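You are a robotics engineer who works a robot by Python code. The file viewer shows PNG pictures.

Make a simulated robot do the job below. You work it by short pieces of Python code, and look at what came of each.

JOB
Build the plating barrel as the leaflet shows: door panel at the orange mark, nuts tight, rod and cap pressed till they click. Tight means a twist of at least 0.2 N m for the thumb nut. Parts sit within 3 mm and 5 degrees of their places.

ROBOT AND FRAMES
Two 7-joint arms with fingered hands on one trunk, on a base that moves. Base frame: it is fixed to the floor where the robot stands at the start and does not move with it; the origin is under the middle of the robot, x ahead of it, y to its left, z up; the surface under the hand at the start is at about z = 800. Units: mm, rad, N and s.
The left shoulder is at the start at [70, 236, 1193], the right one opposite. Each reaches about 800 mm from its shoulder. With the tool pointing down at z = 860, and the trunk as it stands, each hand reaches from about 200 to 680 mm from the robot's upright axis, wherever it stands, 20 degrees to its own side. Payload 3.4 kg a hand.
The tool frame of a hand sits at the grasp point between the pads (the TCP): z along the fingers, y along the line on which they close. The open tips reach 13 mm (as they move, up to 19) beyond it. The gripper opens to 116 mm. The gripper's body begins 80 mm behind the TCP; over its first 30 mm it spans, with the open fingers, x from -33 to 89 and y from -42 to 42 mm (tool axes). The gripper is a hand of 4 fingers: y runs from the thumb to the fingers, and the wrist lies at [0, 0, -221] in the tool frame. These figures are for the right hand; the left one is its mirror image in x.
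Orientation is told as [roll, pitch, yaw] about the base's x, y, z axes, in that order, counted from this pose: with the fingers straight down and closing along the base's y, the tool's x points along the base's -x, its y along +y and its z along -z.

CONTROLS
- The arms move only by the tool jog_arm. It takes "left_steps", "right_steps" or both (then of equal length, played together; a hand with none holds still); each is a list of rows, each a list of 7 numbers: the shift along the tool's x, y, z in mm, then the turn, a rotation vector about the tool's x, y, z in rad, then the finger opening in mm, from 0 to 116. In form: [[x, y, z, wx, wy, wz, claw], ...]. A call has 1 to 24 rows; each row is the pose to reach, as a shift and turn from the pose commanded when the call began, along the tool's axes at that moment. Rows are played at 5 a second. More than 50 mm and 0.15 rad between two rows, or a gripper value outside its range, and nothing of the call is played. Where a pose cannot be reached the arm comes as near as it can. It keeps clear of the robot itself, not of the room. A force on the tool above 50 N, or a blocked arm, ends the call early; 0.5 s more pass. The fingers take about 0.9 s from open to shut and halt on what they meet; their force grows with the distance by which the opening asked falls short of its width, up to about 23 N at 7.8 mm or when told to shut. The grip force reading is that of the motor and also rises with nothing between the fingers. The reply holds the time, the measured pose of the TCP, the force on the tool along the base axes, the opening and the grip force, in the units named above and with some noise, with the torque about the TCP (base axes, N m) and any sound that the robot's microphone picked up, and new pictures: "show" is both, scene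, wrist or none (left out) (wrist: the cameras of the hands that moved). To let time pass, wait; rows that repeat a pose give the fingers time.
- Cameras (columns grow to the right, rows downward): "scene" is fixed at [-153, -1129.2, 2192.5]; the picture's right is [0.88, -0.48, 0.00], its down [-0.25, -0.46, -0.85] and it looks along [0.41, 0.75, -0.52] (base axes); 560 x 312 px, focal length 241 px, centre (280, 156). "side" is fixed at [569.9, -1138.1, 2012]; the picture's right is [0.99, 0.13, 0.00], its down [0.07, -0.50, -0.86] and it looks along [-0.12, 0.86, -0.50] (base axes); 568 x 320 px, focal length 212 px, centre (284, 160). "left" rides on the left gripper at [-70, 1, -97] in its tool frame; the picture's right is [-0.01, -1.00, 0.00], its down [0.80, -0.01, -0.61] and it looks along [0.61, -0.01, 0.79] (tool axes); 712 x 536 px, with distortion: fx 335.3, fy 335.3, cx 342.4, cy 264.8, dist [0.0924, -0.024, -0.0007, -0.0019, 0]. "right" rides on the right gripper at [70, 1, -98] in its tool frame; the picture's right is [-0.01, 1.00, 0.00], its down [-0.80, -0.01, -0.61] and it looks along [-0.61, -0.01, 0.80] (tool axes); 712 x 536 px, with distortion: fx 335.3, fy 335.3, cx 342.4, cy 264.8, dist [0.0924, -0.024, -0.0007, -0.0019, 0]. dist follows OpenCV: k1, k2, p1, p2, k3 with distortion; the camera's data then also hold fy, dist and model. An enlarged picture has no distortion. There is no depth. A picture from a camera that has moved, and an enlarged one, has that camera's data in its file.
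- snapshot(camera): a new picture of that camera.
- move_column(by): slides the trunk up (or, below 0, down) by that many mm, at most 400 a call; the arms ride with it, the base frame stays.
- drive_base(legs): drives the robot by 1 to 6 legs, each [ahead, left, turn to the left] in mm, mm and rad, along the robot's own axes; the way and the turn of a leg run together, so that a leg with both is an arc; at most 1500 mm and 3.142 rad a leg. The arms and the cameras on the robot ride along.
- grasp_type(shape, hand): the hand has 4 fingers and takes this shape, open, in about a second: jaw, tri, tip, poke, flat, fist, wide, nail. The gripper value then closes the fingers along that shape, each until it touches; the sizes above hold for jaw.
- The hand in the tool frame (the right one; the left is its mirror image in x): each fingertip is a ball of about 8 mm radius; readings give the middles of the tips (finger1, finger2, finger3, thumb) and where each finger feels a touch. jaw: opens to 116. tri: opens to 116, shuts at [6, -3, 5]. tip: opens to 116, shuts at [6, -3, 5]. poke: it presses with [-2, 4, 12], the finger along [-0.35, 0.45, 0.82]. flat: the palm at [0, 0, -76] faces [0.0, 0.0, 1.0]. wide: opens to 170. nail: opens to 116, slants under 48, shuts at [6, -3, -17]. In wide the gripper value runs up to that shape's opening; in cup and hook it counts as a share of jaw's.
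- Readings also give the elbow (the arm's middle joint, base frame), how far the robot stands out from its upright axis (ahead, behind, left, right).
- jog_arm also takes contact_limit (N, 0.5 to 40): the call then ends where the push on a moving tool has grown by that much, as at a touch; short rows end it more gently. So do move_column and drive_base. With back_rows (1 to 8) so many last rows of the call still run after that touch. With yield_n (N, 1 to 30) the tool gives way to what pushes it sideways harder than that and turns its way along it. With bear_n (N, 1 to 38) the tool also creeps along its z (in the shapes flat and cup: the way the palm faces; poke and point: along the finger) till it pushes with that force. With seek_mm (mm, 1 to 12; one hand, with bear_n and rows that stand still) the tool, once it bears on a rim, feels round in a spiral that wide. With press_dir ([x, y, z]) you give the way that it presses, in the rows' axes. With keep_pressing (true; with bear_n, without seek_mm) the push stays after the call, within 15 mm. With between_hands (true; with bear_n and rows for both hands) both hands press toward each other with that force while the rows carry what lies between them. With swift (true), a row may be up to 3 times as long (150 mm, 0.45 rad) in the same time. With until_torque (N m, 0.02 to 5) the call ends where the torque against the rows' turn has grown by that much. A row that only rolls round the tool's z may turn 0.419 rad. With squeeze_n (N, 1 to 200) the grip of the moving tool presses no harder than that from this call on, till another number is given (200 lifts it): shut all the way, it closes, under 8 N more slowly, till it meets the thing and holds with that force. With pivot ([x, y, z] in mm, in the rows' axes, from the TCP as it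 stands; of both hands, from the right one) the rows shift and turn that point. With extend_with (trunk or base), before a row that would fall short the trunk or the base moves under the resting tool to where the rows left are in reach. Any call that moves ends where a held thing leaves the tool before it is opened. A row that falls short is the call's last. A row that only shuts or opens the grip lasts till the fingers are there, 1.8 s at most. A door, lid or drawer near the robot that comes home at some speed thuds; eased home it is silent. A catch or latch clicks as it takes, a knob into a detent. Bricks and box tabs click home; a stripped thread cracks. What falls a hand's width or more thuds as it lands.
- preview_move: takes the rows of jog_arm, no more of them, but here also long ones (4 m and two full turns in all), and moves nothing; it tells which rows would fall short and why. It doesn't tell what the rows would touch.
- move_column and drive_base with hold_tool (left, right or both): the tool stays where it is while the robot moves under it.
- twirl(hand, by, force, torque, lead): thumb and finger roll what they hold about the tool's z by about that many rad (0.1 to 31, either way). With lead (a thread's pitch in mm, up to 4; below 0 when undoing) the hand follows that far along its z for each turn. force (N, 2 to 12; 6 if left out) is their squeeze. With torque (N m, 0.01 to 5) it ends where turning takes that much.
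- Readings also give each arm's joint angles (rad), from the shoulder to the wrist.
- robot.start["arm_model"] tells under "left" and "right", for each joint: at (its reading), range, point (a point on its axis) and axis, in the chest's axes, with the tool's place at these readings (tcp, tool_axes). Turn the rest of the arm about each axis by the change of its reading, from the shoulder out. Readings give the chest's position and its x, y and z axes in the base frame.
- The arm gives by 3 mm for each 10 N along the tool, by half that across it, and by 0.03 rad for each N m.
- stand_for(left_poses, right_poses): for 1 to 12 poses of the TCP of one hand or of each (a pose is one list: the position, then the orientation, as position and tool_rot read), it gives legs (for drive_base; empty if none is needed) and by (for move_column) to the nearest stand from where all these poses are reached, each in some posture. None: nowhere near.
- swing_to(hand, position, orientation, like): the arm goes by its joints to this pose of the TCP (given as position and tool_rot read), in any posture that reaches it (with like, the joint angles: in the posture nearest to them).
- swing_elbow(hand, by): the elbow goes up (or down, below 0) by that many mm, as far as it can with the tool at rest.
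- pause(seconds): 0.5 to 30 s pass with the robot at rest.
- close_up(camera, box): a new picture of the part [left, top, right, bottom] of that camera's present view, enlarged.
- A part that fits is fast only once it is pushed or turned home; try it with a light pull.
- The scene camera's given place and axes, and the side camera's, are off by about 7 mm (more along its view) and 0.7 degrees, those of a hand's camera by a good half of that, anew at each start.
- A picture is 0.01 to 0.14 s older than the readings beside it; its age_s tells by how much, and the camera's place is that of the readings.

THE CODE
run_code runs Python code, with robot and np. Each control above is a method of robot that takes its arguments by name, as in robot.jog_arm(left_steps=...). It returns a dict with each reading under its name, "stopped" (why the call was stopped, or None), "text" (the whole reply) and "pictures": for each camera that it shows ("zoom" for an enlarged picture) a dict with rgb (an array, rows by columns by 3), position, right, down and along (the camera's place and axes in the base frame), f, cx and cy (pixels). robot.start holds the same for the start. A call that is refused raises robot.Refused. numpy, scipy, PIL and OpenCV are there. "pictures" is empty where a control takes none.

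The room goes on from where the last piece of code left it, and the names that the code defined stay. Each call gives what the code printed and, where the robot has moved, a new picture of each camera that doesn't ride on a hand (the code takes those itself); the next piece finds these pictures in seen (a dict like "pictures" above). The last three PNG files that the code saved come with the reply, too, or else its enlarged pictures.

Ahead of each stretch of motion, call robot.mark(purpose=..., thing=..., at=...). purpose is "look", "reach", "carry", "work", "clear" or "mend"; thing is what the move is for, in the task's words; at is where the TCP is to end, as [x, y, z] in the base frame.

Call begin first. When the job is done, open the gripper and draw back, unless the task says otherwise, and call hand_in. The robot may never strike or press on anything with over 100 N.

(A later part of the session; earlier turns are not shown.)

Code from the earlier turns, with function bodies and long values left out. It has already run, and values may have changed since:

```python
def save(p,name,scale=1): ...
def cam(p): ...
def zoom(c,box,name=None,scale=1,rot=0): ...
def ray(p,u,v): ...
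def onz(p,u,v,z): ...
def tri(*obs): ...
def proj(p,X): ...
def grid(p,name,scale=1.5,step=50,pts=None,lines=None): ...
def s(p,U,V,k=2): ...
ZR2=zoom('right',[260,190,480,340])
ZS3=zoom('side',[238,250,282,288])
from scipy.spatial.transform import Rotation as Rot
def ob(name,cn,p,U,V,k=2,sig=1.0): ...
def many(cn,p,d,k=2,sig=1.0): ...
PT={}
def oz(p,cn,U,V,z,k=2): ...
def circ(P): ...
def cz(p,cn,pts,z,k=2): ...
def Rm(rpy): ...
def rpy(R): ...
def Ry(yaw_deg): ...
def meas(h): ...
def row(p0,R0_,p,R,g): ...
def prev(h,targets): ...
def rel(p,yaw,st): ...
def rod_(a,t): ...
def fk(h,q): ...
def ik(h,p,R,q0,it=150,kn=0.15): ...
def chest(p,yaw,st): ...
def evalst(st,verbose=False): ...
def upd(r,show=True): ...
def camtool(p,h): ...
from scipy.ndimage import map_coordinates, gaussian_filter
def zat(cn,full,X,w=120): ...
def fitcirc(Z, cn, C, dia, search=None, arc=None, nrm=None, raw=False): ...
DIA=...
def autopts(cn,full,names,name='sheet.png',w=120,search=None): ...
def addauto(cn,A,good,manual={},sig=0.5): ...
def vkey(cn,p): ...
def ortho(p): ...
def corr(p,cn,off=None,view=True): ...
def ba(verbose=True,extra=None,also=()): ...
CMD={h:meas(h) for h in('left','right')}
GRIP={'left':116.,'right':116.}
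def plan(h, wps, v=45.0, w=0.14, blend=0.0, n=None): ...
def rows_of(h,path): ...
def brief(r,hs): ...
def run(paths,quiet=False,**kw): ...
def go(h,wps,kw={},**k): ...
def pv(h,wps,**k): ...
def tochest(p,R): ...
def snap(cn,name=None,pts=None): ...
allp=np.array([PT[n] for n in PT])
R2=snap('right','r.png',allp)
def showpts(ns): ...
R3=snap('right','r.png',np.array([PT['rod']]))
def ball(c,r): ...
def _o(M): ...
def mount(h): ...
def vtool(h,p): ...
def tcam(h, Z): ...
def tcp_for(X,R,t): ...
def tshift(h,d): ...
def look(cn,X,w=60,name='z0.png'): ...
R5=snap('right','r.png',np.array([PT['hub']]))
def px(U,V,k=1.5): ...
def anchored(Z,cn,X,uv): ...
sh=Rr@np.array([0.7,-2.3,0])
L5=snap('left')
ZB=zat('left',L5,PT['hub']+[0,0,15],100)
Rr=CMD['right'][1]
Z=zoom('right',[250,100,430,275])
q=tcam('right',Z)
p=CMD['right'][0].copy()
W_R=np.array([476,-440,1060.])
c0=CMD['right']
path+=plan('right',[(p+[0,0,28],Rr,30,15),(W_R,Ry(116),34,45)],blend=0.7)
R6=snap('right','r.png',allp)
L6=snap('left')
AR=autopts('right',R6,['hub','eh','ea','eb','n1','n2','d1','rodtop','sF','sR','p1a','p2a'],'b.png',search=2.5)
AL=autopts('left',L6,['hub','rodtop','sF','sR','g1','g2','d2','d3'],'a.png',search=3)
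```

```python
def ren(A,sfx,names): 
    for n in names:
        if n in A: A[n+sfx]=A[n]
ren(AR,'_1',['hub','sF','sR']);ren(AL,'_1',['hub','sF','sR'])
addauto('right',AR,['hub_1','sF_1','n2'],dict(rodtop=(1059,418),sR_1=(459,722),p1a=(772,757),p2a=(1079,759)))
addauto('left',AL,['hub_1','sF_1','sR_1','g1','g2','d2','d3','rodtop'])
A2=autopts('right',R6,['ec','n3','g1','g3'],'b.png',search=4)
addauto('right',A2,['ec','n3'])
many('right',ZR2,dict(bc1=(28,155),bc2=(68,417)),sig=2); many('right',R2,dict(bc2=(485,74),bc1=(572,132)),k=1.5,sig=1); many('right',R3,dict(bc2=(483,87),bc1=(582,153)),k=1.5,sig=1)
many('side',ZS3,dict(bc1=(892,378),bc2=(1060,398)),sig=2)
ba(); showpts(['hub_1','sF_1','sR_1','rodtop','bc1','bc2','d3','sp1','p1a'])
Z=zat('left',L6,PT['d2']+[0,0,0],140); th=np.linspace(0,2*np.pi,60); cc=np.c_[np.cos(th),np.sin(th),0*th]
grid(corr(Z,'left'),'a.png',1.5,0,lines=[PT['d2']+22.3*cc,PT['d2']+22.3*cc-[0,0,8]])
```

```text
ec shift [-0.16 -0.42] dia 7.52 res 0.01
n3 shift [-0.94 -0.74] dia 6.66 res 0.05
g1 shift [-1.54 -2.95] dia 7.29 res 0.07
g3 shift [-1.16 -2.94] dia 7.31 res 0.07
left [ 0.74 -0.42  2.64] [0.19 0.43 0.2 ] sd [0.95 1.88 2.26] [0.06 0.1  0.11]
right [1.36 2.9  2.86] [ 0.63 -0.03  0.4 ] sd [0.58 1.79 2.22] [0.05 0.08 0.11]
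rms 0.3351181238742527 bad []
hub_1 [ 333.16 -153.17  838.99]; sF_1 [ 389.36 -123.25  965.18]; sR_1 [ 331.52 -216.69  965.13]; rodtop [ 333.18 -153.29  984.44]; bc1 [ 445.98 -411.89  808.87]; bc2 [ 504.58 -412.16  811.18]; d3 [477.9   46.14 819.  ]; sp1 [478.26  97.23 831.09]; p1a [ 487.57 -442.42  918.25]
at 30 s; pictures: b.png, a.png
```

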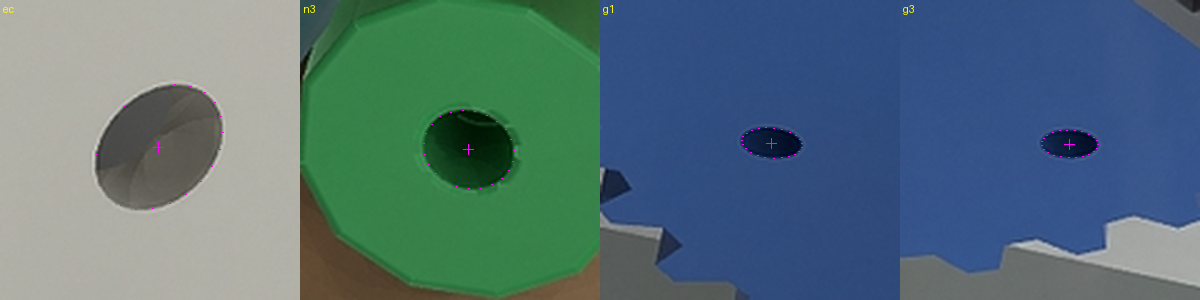

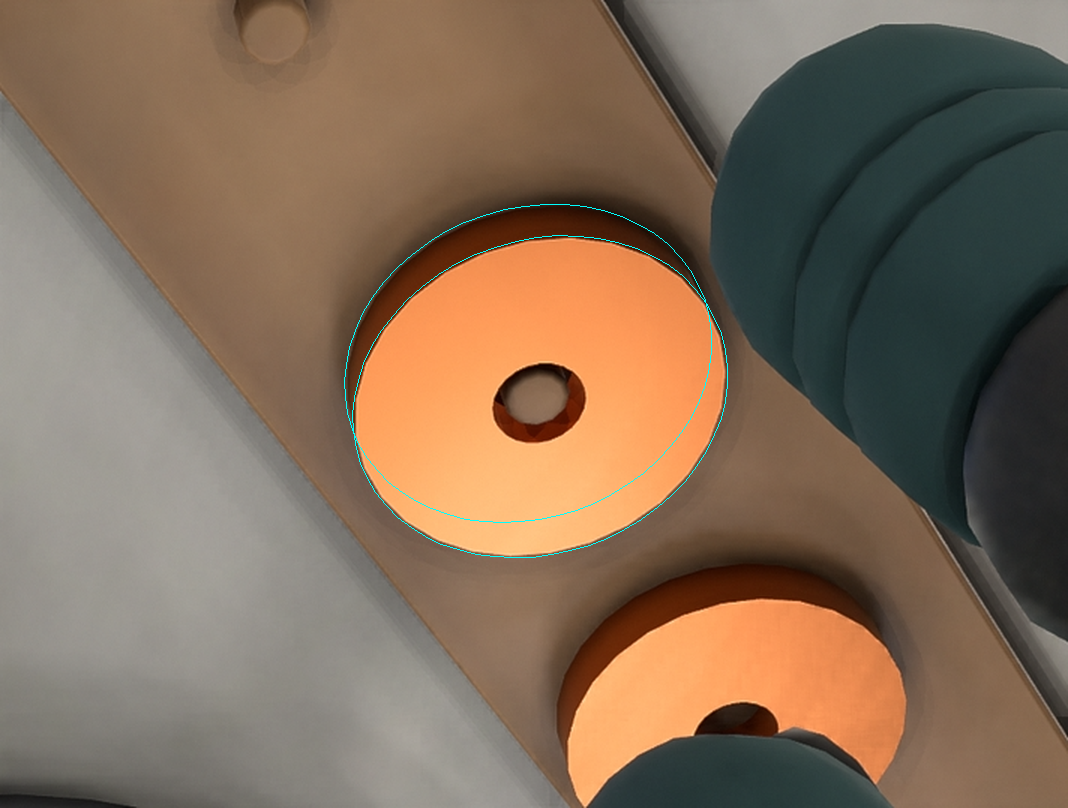

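```python
x,R=vtool('left',L6); print(x,np.degrees(rpy(R)),CMD['left'][0]); CMD['left']=(x,R)
CMD['right']=vtool('right',R6); print(CMD['right'][0],np.degrees(rpy(CMD['right'][1])))
RD=Ry(58.3); D=PT['d3'].copy()
robot.mark(purpose='reach',thing='disc',at=[D[0],D[1],824])
r=go('left',[([D[0],D[1],860],RD,46,42),([D[0],D[1],834],RD,46,16)],blend=0.4)
L7=snap('left'); A=autopts('left',L7,['d3','d2'],'a.png',w=160,search=3)
Z=zoom('left',[170,120,510,375]); grid(corr(Z,'left'),'z.png',1.5,0,lines=[D+22*cc]); print(r['left_fingertips'])
```

```text
[475.71  45.88 991.23] [ 0.11 -0.22 52.06] [475.35  46.36 991.35]
[ 476.52 -441.13 1057.11] [  0.09  -0.29 115.74]
left p [478.7, 46.6, 833.6] rot [0.06, 0.06, 58.44] F [0.4, -0.5, 0.2] T [0.0, 0.02, 0.01] w 45.7 gf 0.0 q [1.185, 0.885, -1.707, 1.826, -1.936, 1.22, 0.473]
  > left joints allow a turn about the tool's z of: [3.491, -2.618]
d3 shift [0.25 1.12] dia 11.20 res 0.00
d2 shift [0.22 0.23] dia 11.17 res 0.04
[[-19.5, 30.8, 4.5], [18.6, 31.5, 4.8], [18.5, -30.4, 5.8], [-19.3, -30.4, 4.6]]
at 31 s; pictures: scene, side, a.png, z.png
```

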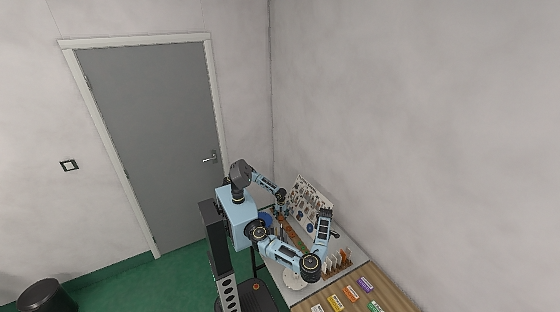

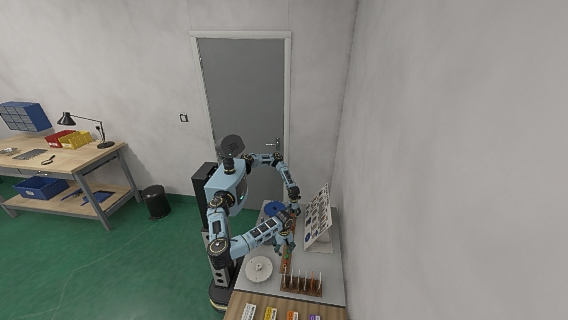

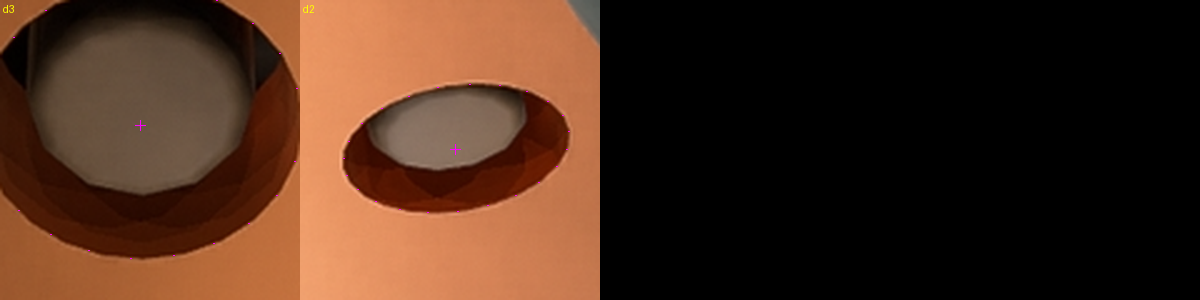

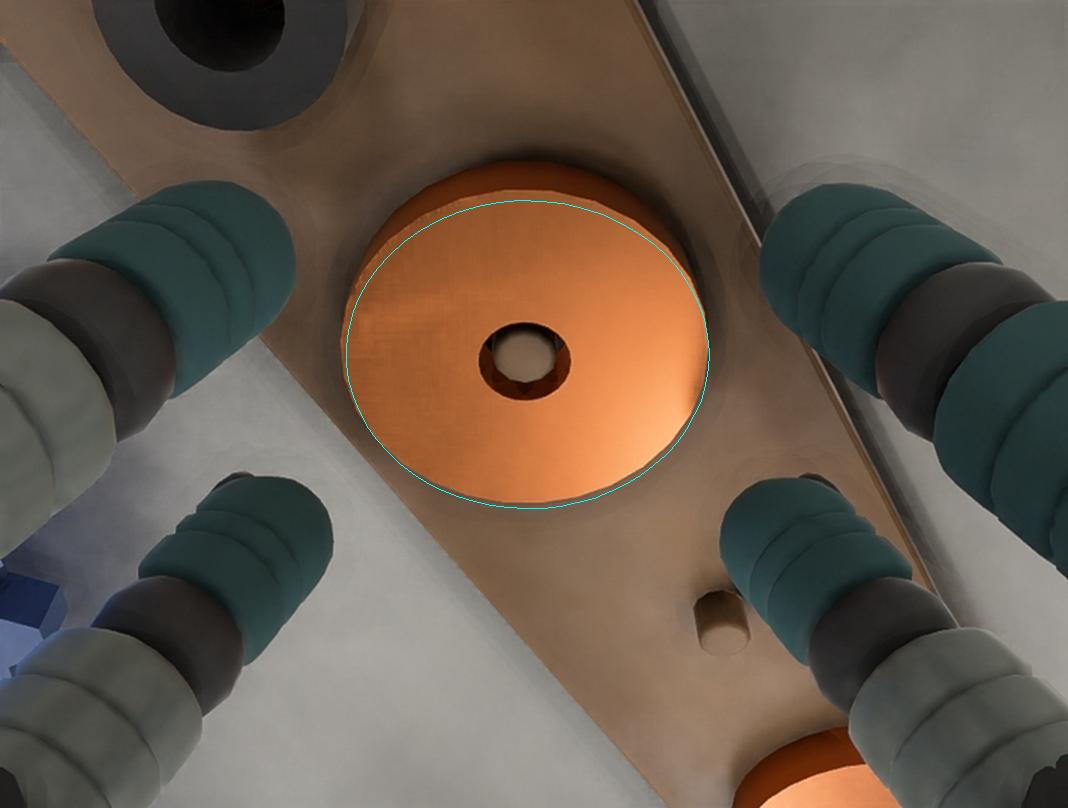

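```python
def tzoom(h,Xt,w=140):
    q=tcam(h,snap(h)); u,v=proj(q,Xt)[0]; H,W=536,712; hh=w*H/W
    l=float(np.clip(u-w/2,0,W-w)); t=float(np.clip(v-hh/2,0,H-hh)); return tcam(h,zoom(h,[l,t,l+w,t+hh]))
def tcirc(h,Xt,dia,w=140,search=3,name=None,truedia=None,arc=None,Z=None):
    Z=Z or tzoom(h,Xt,w); uv,C,dd,e=fitcirc(Z,h,Xt,dia,search,arc=arc,raw=True)
    if name: grid(Z,name,1.5,0,lines=[C+dd/2*cc],pts=[C])
    C2=Z['position']+(C-Z['position'])*(truedia or dia)/dd
    return C,C2,round(dd,2),round(e,2)
print(tcirc('left',[0,0,14],11.05), tcirc('left',[0,0,14],44,w=220))
p=CMD['left'][0].copy()
r=run({'left':[(p-[0,0,z],RD,38) for z in (4,7,9,11,13,15)]},contact_limit=2.5); print(r['left_fingertips'])
print(tcirc('left',[0,0,5],11.05,search=4))
```

```text
(array([-0.27,  0.28, 14.  ]), array([-0.03,  0.28, 14.39]), np.float64(11.01), np.float64(0.0)) (array([-0.3 ,  0.29, 14.  ]), array([ 0.51,  0.29, 15.29]), np.float64(43.49), np.float64(0.05))
left p [478.9, 47.4, 821.6] rot [-0.06, 0.06, 58.44] F [0.2, -0.1, 0.2] T [-0.02, -0.01, 0.0] w 37.7 gf 0.1 q [1.164, 0.871, -1.714, 1.798, -1.953, 1.196, 0.469]
  > left joints allow a turn about the tool's z of: [3.491, -2.618]
  > stopped in row 6 (left hand): the force on the tool changed by as much as was asked; the commanded pose now lies on the row's line, as far along as the tool got
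STOPPED stopped in row 6 (left hand): the force on the tool changed by as much as was asked; the commanded pose now lies on the row's line, as far along as the tool got
[[-18.8, 27.2, 5.3], [18.5, 27.0, 4.8], [18.9, -27.0, 4.5], [-19.0, -26.7, 4.7]]
(array([2.16, 0.51, 5.  ]), array([0.32, 0.5 , 2.4 ]), np.float64(11.34), np.float64(0.0))
at 33 s; pictures: scene, side, 209_zoom.png, 211_zoom.png, 214_zoom.png
```

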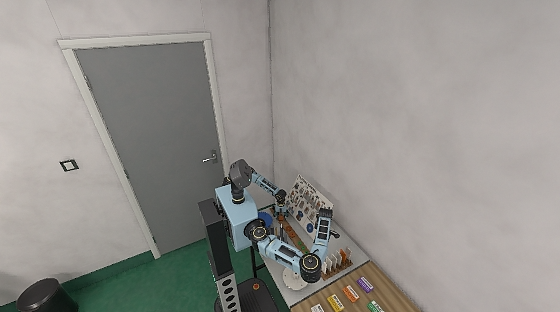

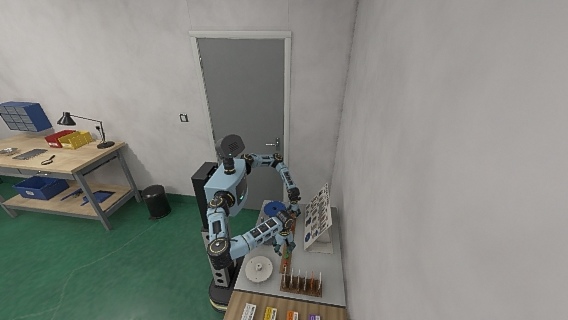

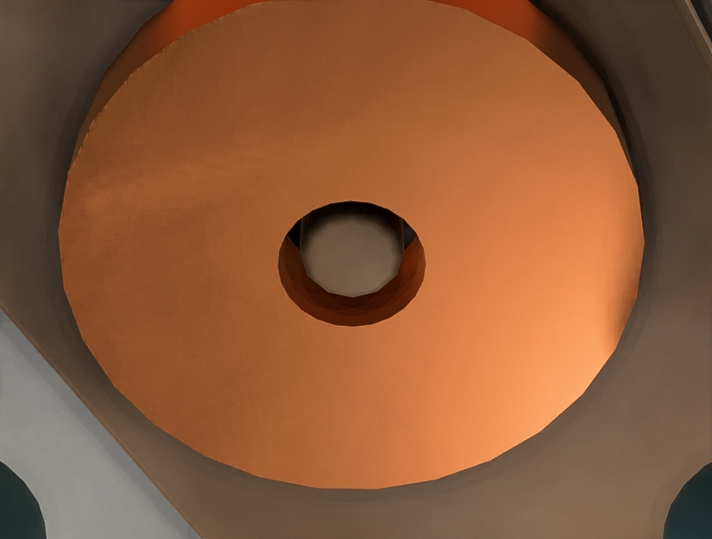

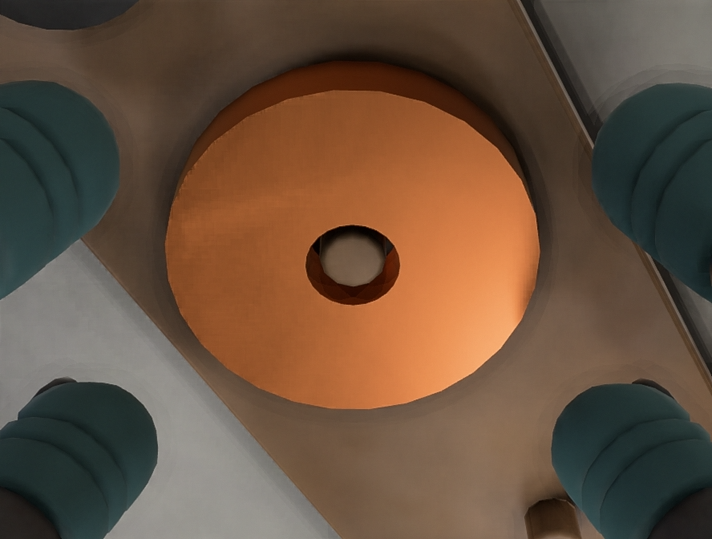

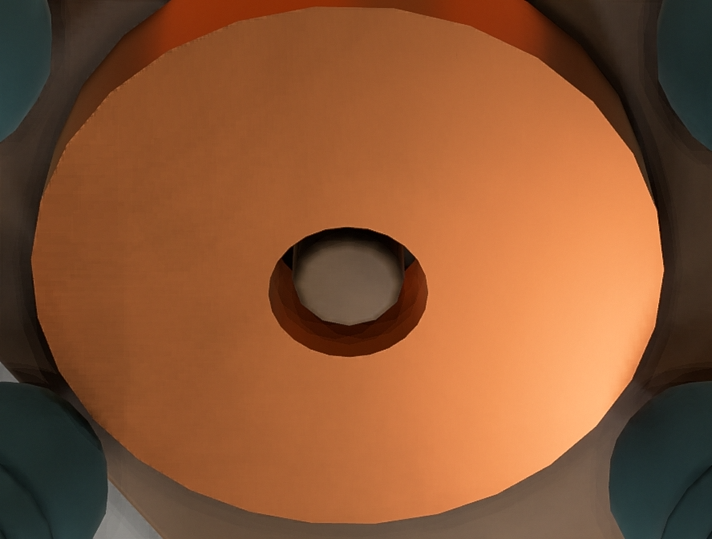

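```python
p=np.array([D[0]+0.7,D[1]+0.9,821.5]); CMD['left']=(p,RD)
r=run({'left':[(p+[0,0,.4],RD,0)]},squeeze_n=12); print(r['left_fingertips'])
print(tcirc('left',[0,0,3],11.05,search=4,name='a.png'))
```

```text
left p [479.3, 46.4, 824.8] rot [-0.11, -0.11, 58.38] F [-0.1, 1.2, 7.8] T [0.01, 0.02, -0.02] w 21.6 gf 8.9 q [1.168, 0.871, -1.712, 1.803, -1.951, 1.201, 0.471]
  > left_touch: [[-15.3, 15.2, 10.8], [14.4, 16.1, 10.7], [15.4, -14.2, 11.6], [-15.6, -12.6, 9.4]]
  > left joints allow a turn about the tool's z of: [3.491, -2.618]
[[-19.4, 15.8, 2.3], [18.7, 17.5, 3.3], [18.2, -15.2, 3.3], [-18.8, -13.9, 2.6]]
(array([-2.87,  0.66,  3.  ]), array([-1.37,  0.67,  5.23]), np.float64(10.8), np.float64(0.0))
at 34 s; pictures: scene, side, a.png
```

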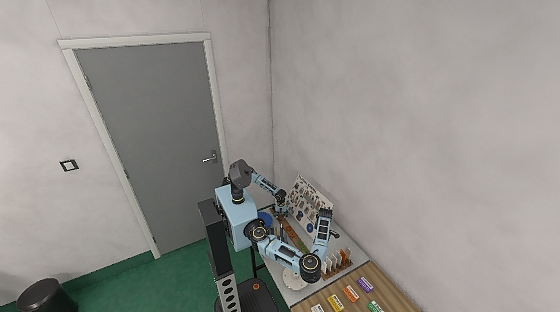

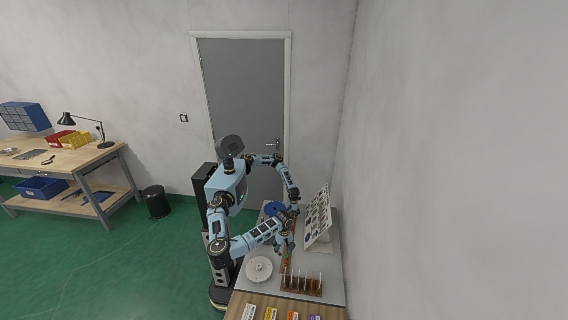

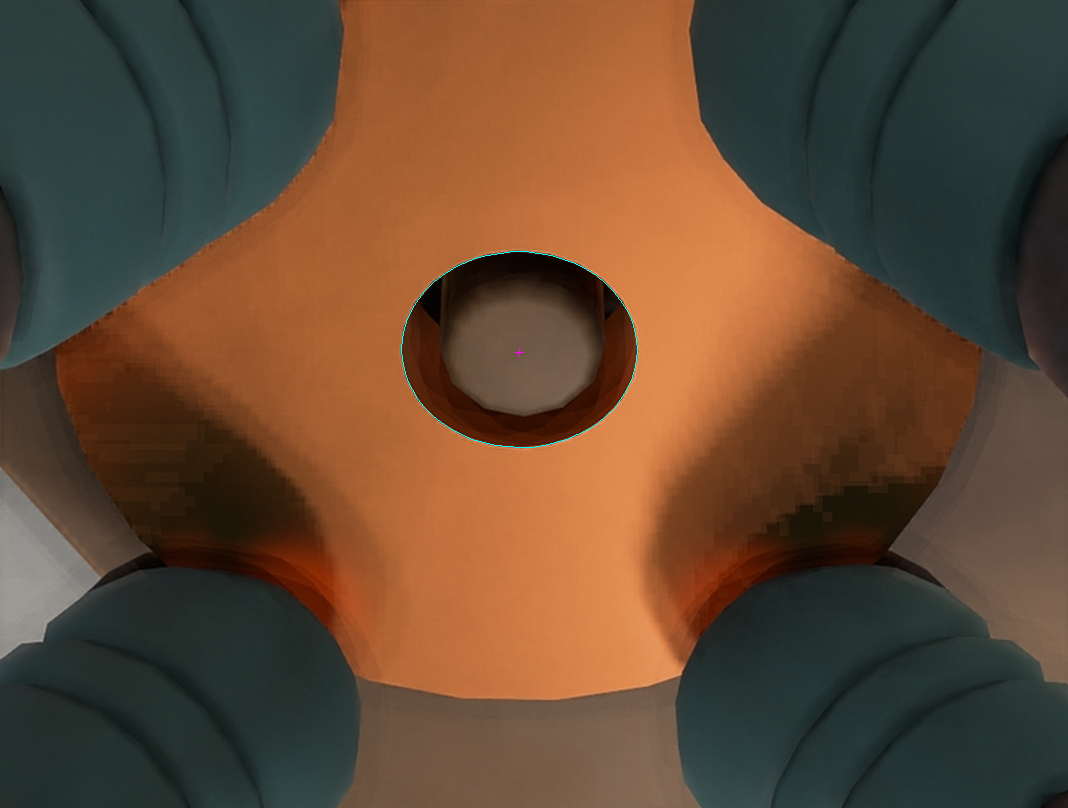

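```python
robot.mark(purpose='carry',thing='disc',at=[333,-153,1000])
p=CMD['left'][0].copy()
r=run({'left':[(p+[0,0,z],RD,0) for z in (6,14,24)]}); print(r['left_fingertips'])
print(tcirc('left',[-1,0,5],11.05,search=4,name='a.png',w=240))
look('side',[478,46,850],40,'z0.png');
```

```text
left p [478.9, 46.7, 846.1] rot [-0.06, 0.0, 58.38] F [0.0, 0.3, -0.6] T [0.0, -0.02, -0.01] w 19.2 gf 12.0 q [1.197, 0.899, -1.691, 1.857, -1.927, 1.246, 0.482]
  > left_touch: [[-14.0, 16.3, 11.9], [14.2, 16.0, 12.2], [14.6, -15.9, 12.5], [-14.8, -15.3, 12.1]]
  > left joints allow a turn about the tool's z of: [3.491, -2.618]
[[-18.7, 15.1, 3.0], [19.5, 15.4, 3.4], [18.7, -15.4, 4.1], [-18.8, -13.9, 2.6]]
(array([-2.61,  0.01,  5.  ]), array([-1.42,  0.01,  6.79]), np.float64(10.86), np.float64(0.05))
at 36 s; pictures: scene, side, a.png, z0.png
```

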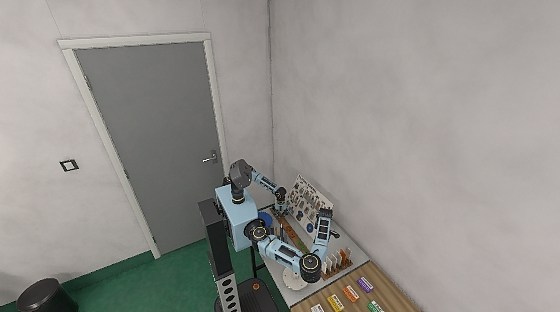

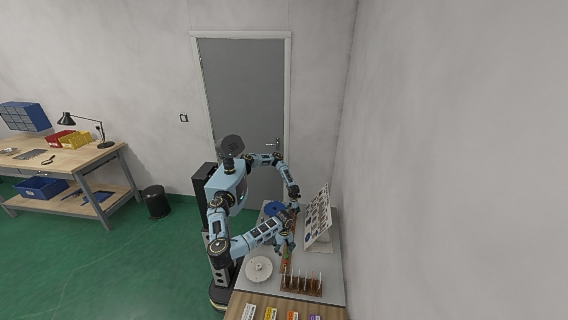

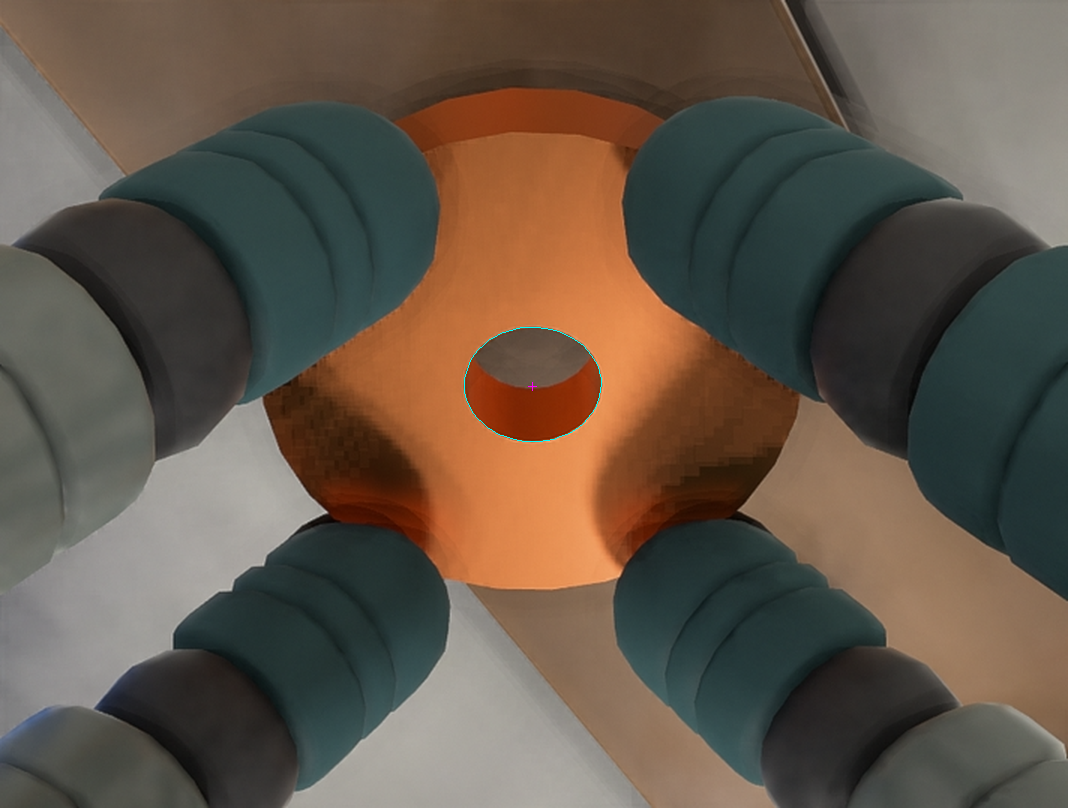

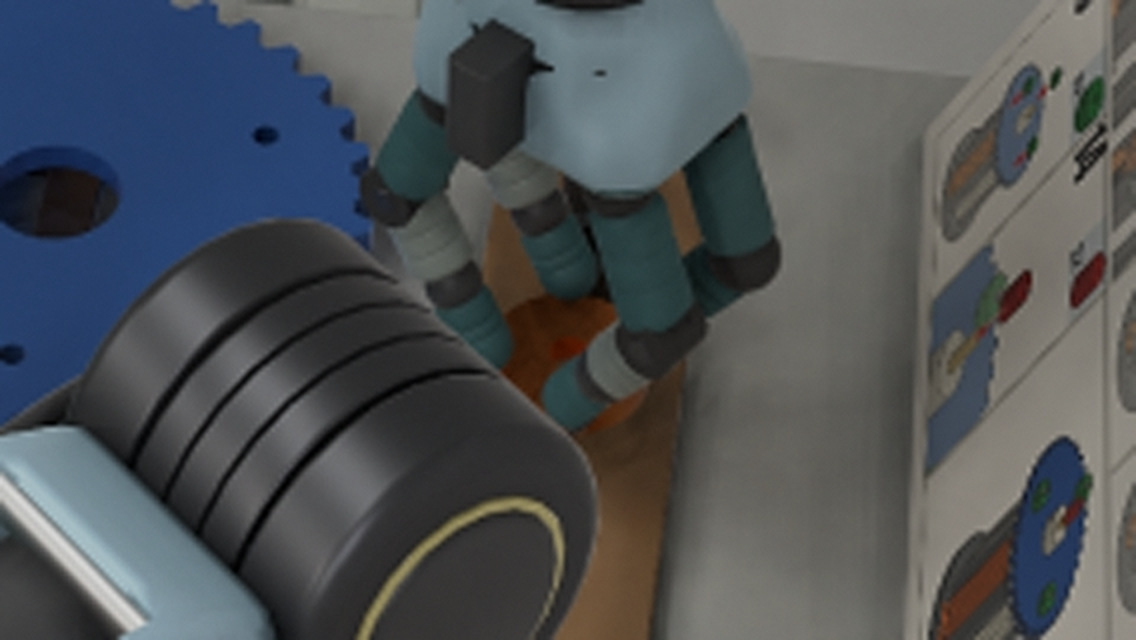

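```python
BAR=dict(c=np.array([333.17,-153.2]),th=np.radians(-1.75),dz=0.)
ZP=929.6; ZS_=965.2; ZROD=984.4
def face_pt(k,n,s_,z,B=None):
    B=B or BAR; a=B['th']+np.radians(60*k); return np.array([B['c'][0]+n*np.cos(a)-s_*np.sin(a),B['c'][1]+n*np.sin(a)+s_*np.cos(a),z+B['dz']])
B0=dict(c=np.zeros(2),th=0.,dz=0.)
def barrel_lines(posts=True,hub=True,studs=True):
    L=[]
    if posts:
      for k in range(6):
        for sg in (1,-1):
            L.append(np.array([face_pt(k,n,sg*s_,ZP,B0) for n,s_ in [(60.4,34.87),(60.4,20),(57.4,20),(57.4,25.4),(52.6,25.4),(52.6,20),(49.6,20),(49.6,28.64)]]))
    t=np.linspace(0,2*np.pi,25); c_=np.c_[np.cos(t),np.sin(t),0*t]
    if studs:
        for a in (30,150,270): L.append(np.array([63.5*np.cos(np.radians(a)),63.5*np.sin(np.radians(a)),ZS_])+2*c_)
    if hub: L.append(np.array([0,0,839.])+14*c_)
    return L
def sample(L,step=1.0):
    P=[];T=[]
    for ln in L:
        for a,b in zip(ln,ln[1:]):
            l=np.linalg.norm(b-a); n=max(1,int(round(l/step)))
            for i in range(n): P.append(a+(b-a)*(i+.5)/n); T.append((b-a)/l)
    return np.array(P),np.array(T)
from scipy.optimize import minimize
def prep(q,sg):
    img=np.sqrt(q['rgb'].astype(float)+4)*16
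    return [np.stack([gaussian_filter(img[...,c],sg,order=o) for c in range(3)],-1) for o in ((0,1),(1,0))]
def escore(q,G,P,T,mask=None):
    uv=proj(q,P); t=proj(q,P+0.1*T)-uv; t/=np.linalg.norm(t,axis=1)[:,None]+1e-9
    H,W=G[0].shape[:2]; ok=(uv[:,0]>1)&(uv[:,0]<W-2)&(uv[:,1]>1)&(uv[:,1]<H-2)
    u=np.clip(uv[:,0],0,W-1.001);v=np.clip(uv[:,1],0,H-1.001);i=v.astype(int);j=u.astype(int);a=(v-i)[:,None];b=(u-j)[:,None]
    g=[(1-a)*(1-b)*M[i,j]+(1-a)*b*M[i,j+1]+a*(1-b)*M[i+1,j]+a*b*M[i+1,j+1] for M in G]
    gn=np.linalg.norm(-t[:,1:2]*g[0]+t[:,0:1]*g[1],axis=1); gt=np.linalg.norm(t[:,0:1]*g[0]+t[:,1:2]*g[1],axis=1)
    return np.sum(ok*np.sqrt(np.maximum(gn-0.7*gt,0)+0.2))
def bx(P,x): 
    Rz=Rot.from_euler('z',x[2]).as_matrix(); return P@Rz.T+[x[0],x[1],x[3]]
def fit_barrel(qs,L=None,B=None,rng=3.,fit_dz=True,names=None):
    B=B or BAR; L=L or barrel_lines(); P,T=sample(L); x0=np.array([*B['c'],B['th'],B['dz']])
    def sc(x,Gs):
        Pw=bx(P,x); Tw=T@Rot.from_euler('z',x[2]).as_matrix().T; return sum(escore(q,G,Pw,Tw) for q,G in zip(qs,Gs))
    G2=[prep(q,2.2) for q in qs]; G1=[prep(q,1.1) for q in qs]
    gr=np.arange(-rng,rng+.01,.5); c=sorted([(-sc(x0+[a,b,0,0],G2),a,b) for a in gr for b in gr])[:3]
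    S=np.array([1,1,0.016,1. if fit_dz else 0]); best=None
    for _,a,b in c:
        y=np.array([a,b,0,0.])
        for Gs,d_ in ((G2,.6),(G1,.25)):
            o=minimize(lambda y:-sc(x0+y*S,Gs)+0.3*y[3]**2,y,method='Nelder-Mead',options=dict(initial_simplex=np.vstack([y,y+d_*np.eye(4)]),xatol=.02,fatol=.05)); y=o.x
        if best is None or o.fun<best[0]: best=(o.fun,y)
    x=x0+best[1]*S; base=np.median([sc(x+[a,b,0,0],G1) for a,b in ((1.5,1.5),(-1.5,1.5),(1.5,-1.5),(-1.5,-1.5))])
    print('barrel c',x[:2],'th %.2f dz %.2f score %.0f (off: %.0f)'%(np.degrees(x[2]),x[3],-best[0],base))
    if names:
        for q,n in zip(qs,names): grid(q,n,1.5,0,lines=[bx(l,x) for l in L])
    return dict(c=x[:2],th=x[2],dz=x[3])
def wcam(h,Z,pose=None):
    # camera in the world as the commanded pose (or given pose) has it
    x,R=pose or CMD[h]; t,M=mount(h); q=dict(Z); q['position']=x+R@t; q['right'],q['down'],q['along']=(R@M).T; return q
def wzoom(h,X,w=140,pose=None):
    x,R=pose or CMD[h]; return wcam(h,tzoom(h,R.T@(np.array(X)-x),w),pose)
disc_t=np.array([-1.3,0,7.0])
t=tcp_for([*BAR['c'],ZROD+8+7],RD,disc_t); print(t)
robot.mark(purpose='carry',thing='disc',at=t.tolist())
r=go('left',[([470,30,900],RD,0,40),([400,-62,1012],RD,0,45),(t+[8,10,3],RD,0,35),(t,RD,0,14)],blend=0.8)
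print(tcirc('left',disc_t,11.05,search=3,w=240))
ZA=wcam('left',zoom('left',[130,0,560,324])); Bl=fit_barrel([ZA],names=['a.png'])
R7=snap('right'); ZB=zat('right',R7,[333,-153,985],100); grid(corr(ZB,'right'),'b.png',1.5,0)
```

```text
[ 332.49 -154.31 1006.4 ]
left p [330.5, -155.7, 1007.4] rot [-0.06, -0.11, 58.38] F [-0.1, 0.2, -0.7] T [-0.01, 0.03, -0.01] w 19.6 gf 12.0 q [1.431, 0.333, -1.534, 2.218, -1.686, 1.642, 1.328]
  > left_touch: [[-13.5, 15.1, 12.4], [14.3, 16.0, 11.8], [13.7, -16.7, 11.5], [-15.0, -15.5, 12.1]]
  > left joints allow a turn about the tool's z of: [4.189, -1.745]
(array([-1.22, -0.27,  7.  ]), array([-1.48, -0.27,  6.61]), np.float64(11.09), np.float64(0.01))
barrel c [ 335.1  -150.65] th -1.86 dz -1.13 score 1967 (off: 795)
at 38 s; pictures: scene, side, a.png, b.png
```

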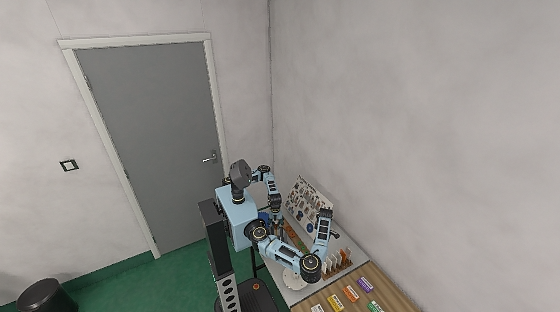

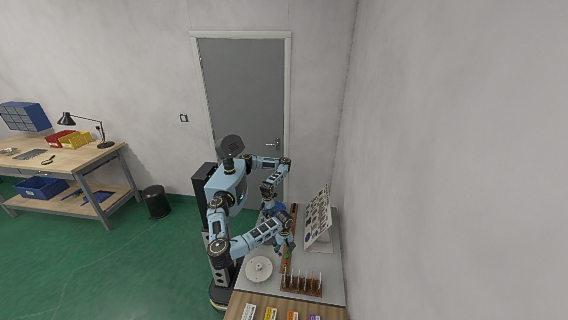

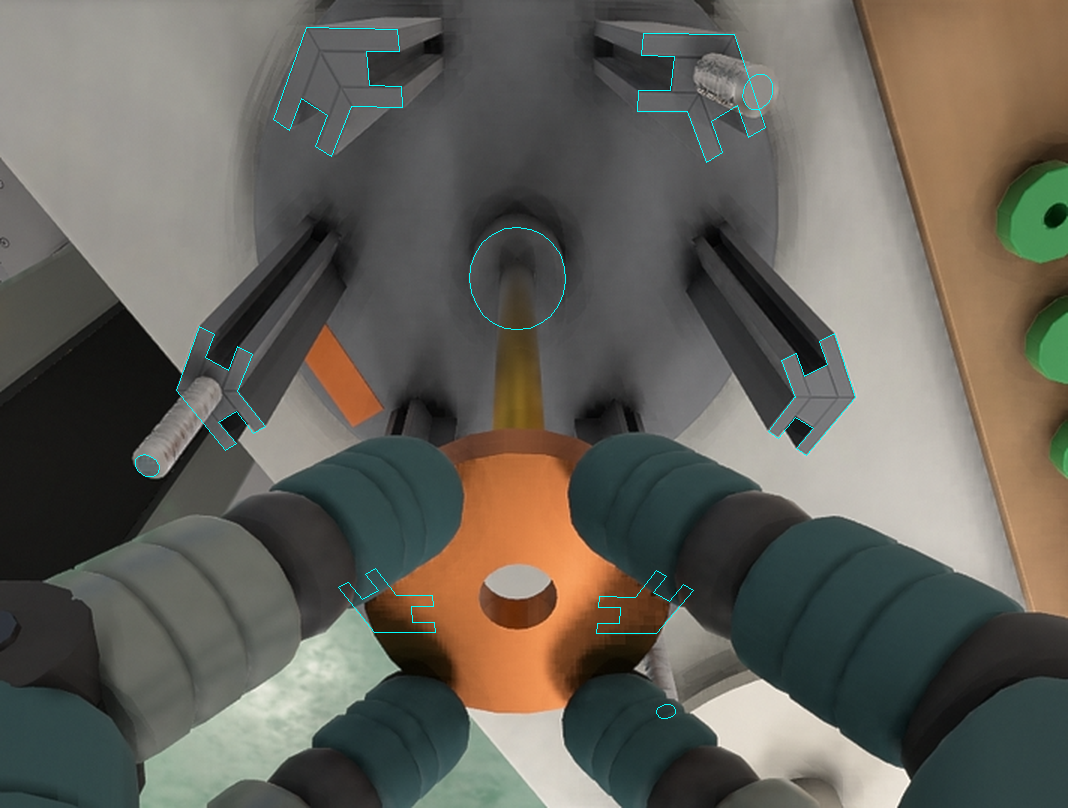

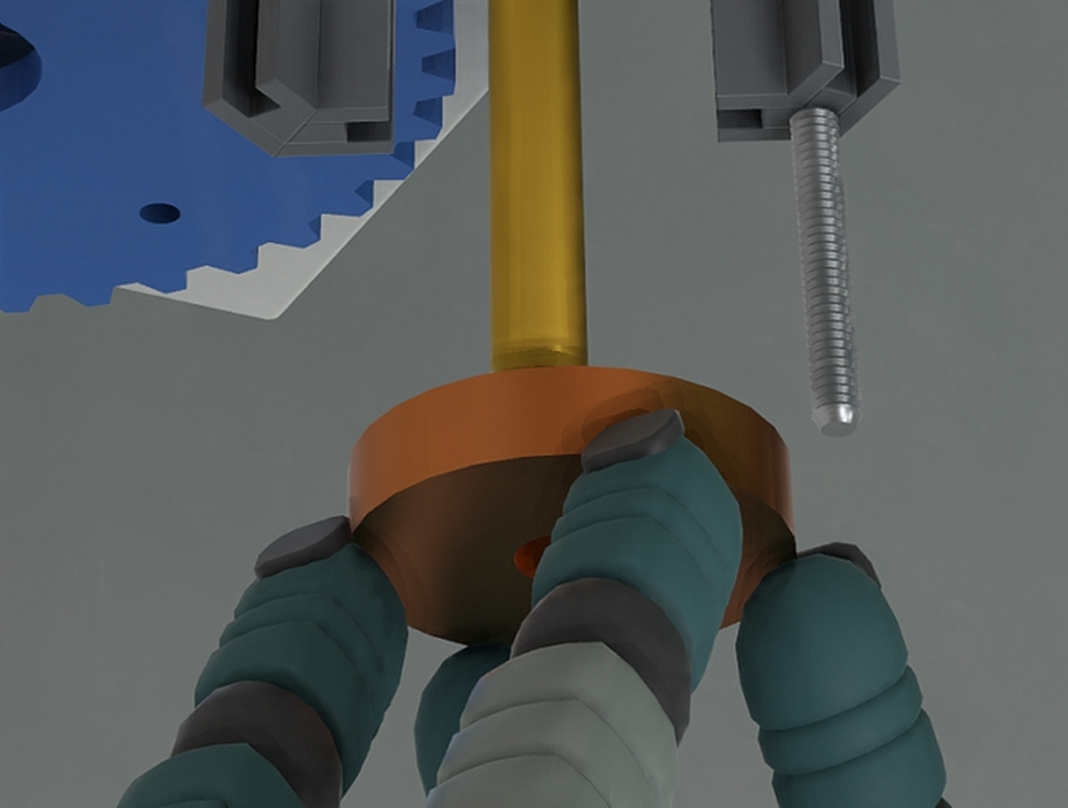

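```python
def rebase(h,Bh):
    p,R=CMD[h]; CMD[h]=(p-np.r_[Bh['c']-BAR['c'],Bh['dz']-BAR['dz']],R)
rebase('left',Bl); disc_t=np.array([-1.3,-0.27,6.9])
t=tcp_for([*BAR['c'],ZROD+8+7],RD,disc_t); print(CMD['left'][0],t)
def xyz(p,z): return np.array([p[0],p[1],z])
robot.mark(purpose='carry',thing='disc',at=xyz(t,921).tolist())
zs=[1004,1000,996,991,980,965,950,935,927,921]
r=run({'left':[(xyz(t,z),RD,0) for z in zs]},contact_limit=3)
R7=snap('right'); ZB=zat('right',R7,[333,-153,960],200); grid(corr(ZB,'right'),'b.png',1.5,0); L8=snap('left','a.png')
```

```text
[ 330.56 -156.86 1007.53] [ 332.26 -154.16 1006.3 ]
left p [334.2, -152.9, 920.1] rot [-0.06, 0.0, 58.38] F [0.4, 0.5, -1.7] T [-0.03, -0.01, 0.02] w 19.6 gf 11.5 q [1.3, 0.347, -1.726, 2.15, -1.922, 1.506, 1.285]
  > left_touch: [[-13.1, 14.8, 12.3], [13.4, 15.8, 11.9], [14.0, -16.3, 11.9], [-14.9, -14.8, 12.3]]
  > left joints allow a turn about the tool's z of: [4.363, -1.92]
at 42 s; pictures: scene, side, b.png, a.png
```

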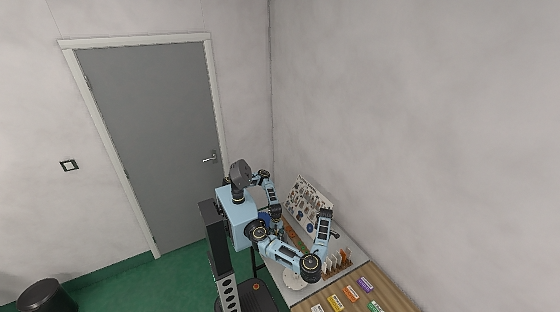

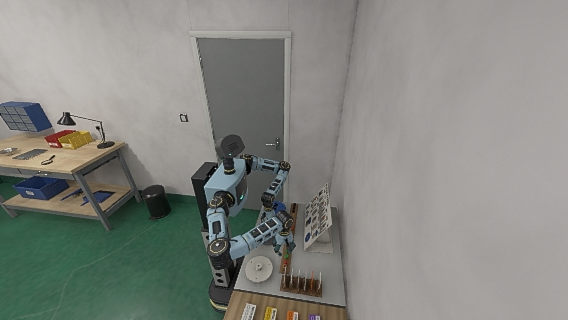

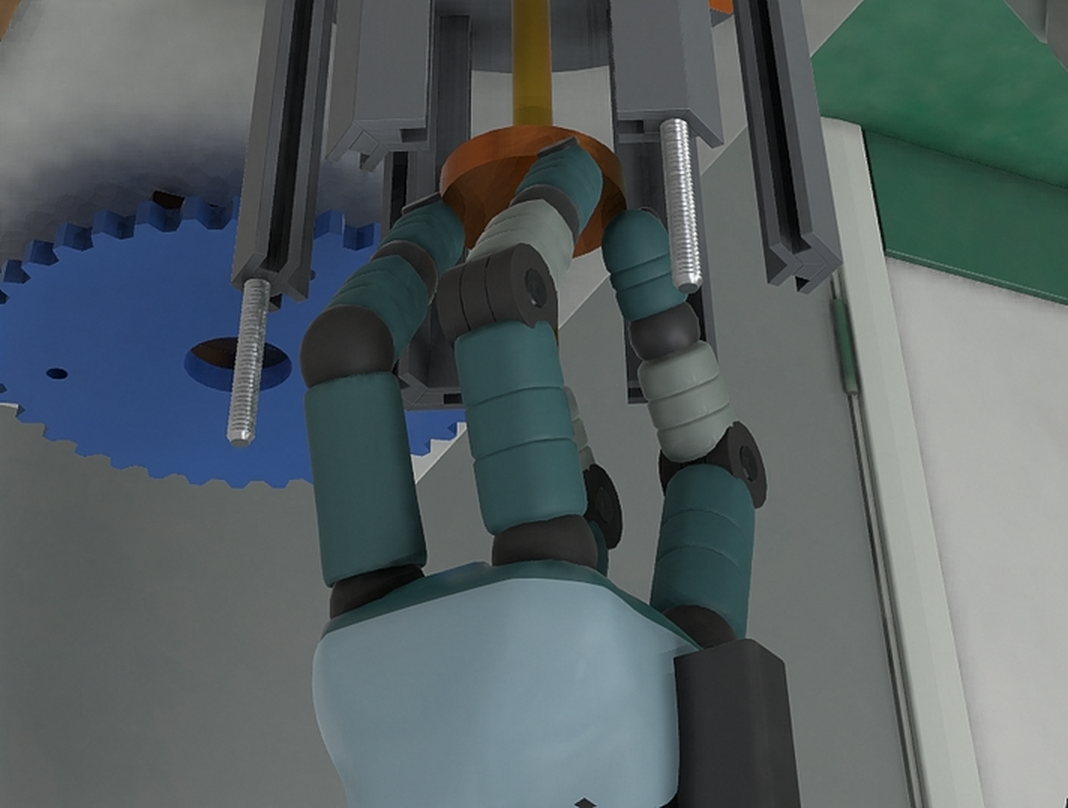

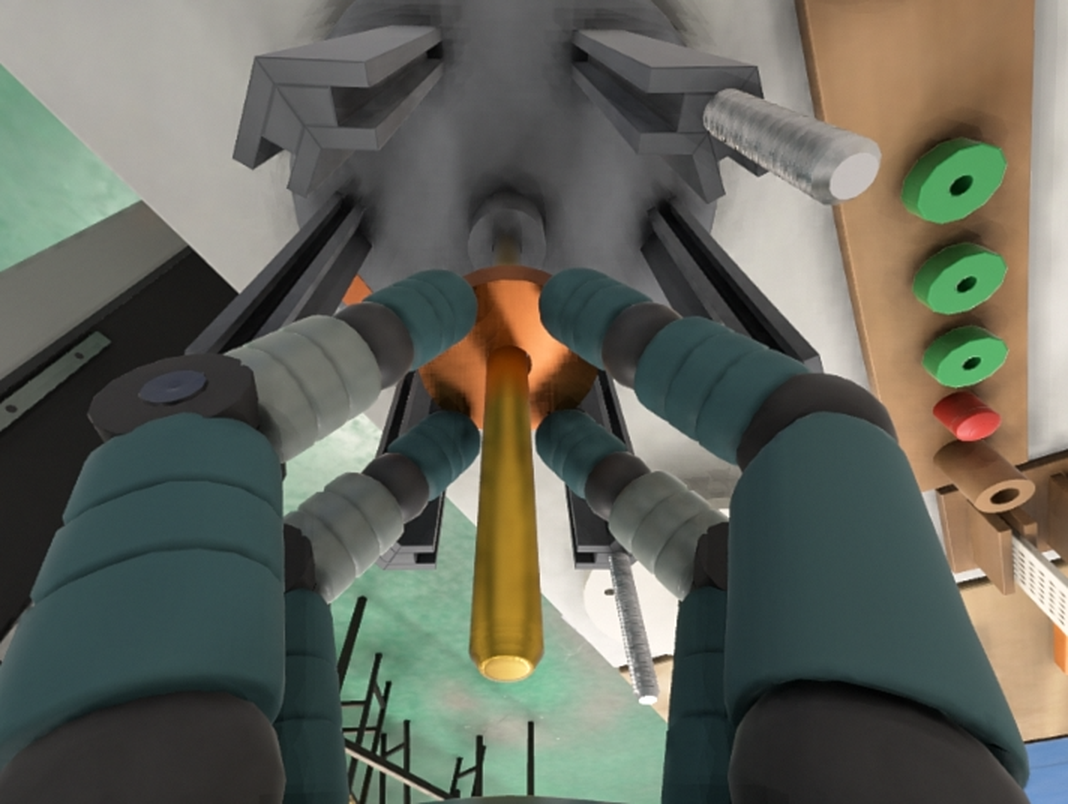

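```python
RS=Ry(88.3); PIN_L=np.array([-20.2,0,4.3])
DL=np.r_[Bl['c']-BAR['c'],Bl['dz']]   # barrel as the left arm's board-side frame has it
def release_up(h,g,R,zup,then,mark,wait=2):
    p,R_=CMD[h]; robot.mark(purpose='clear',thing=mark,at=xyz(p,zup).tolist())
    r=run({h:[(p,R_,g)]},quiet=True); print([l for l in r['text'].split('\n') if 'heard' in l or 'stop' in l])
    return p,R_
p,_=release_up('left',34,RD,1010,None,'disc')
S=PT['sp1'].copy(); S[2]=831.; g=tcp_for(S,RS,PIN_L)
robot.mark(purpose='reach',thing='spacer',at=xyz(g,828).tolist())
r=go('left',[(xyz(p,1012),RD,34,35),(xyz(p+[65,110,0],1012),Ry(72),36,45),(xyz(g-DL,880),RS,38,45),(xyz(g-DL,850),RS,38,20)],blend=0.7)
CMD['left']=(CMD['left'][0]+DL,RS)
x,R=CMD['left']; print(R.T@(S-x)); print(tcirc('left',R.T@(S-x),11.05,search=3,w=200,name='a.png'))
R7=snap('right'); ZB=zat('right',R7,[333,-153,880],160); grid(corr(ZB,'right'),'b.png',1.5,0)
```

```text
[]
left p [479.9, 76.5, 848.2] rot [0.06, -0.06, 88.52] F [-1.0, -0.7, -0.5] T [-0.01, 0.04, -0.02] w 37.5 gf 0.0 q [1.155, 0.986, -1.635, 1.868, -1.925, 1.253, 0.922]
  > left joints allow a turn about the tool's z of: [4.014, -2.094]
[-20.2    0.    17.87]
(array([-21.15,   0.05,  17.87]), array([-21.54,   0.05,  16.93]), np.float64(11.14), np.float64(0.0))
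at 46 s; pictures: scene, side, a.png, b.png
```

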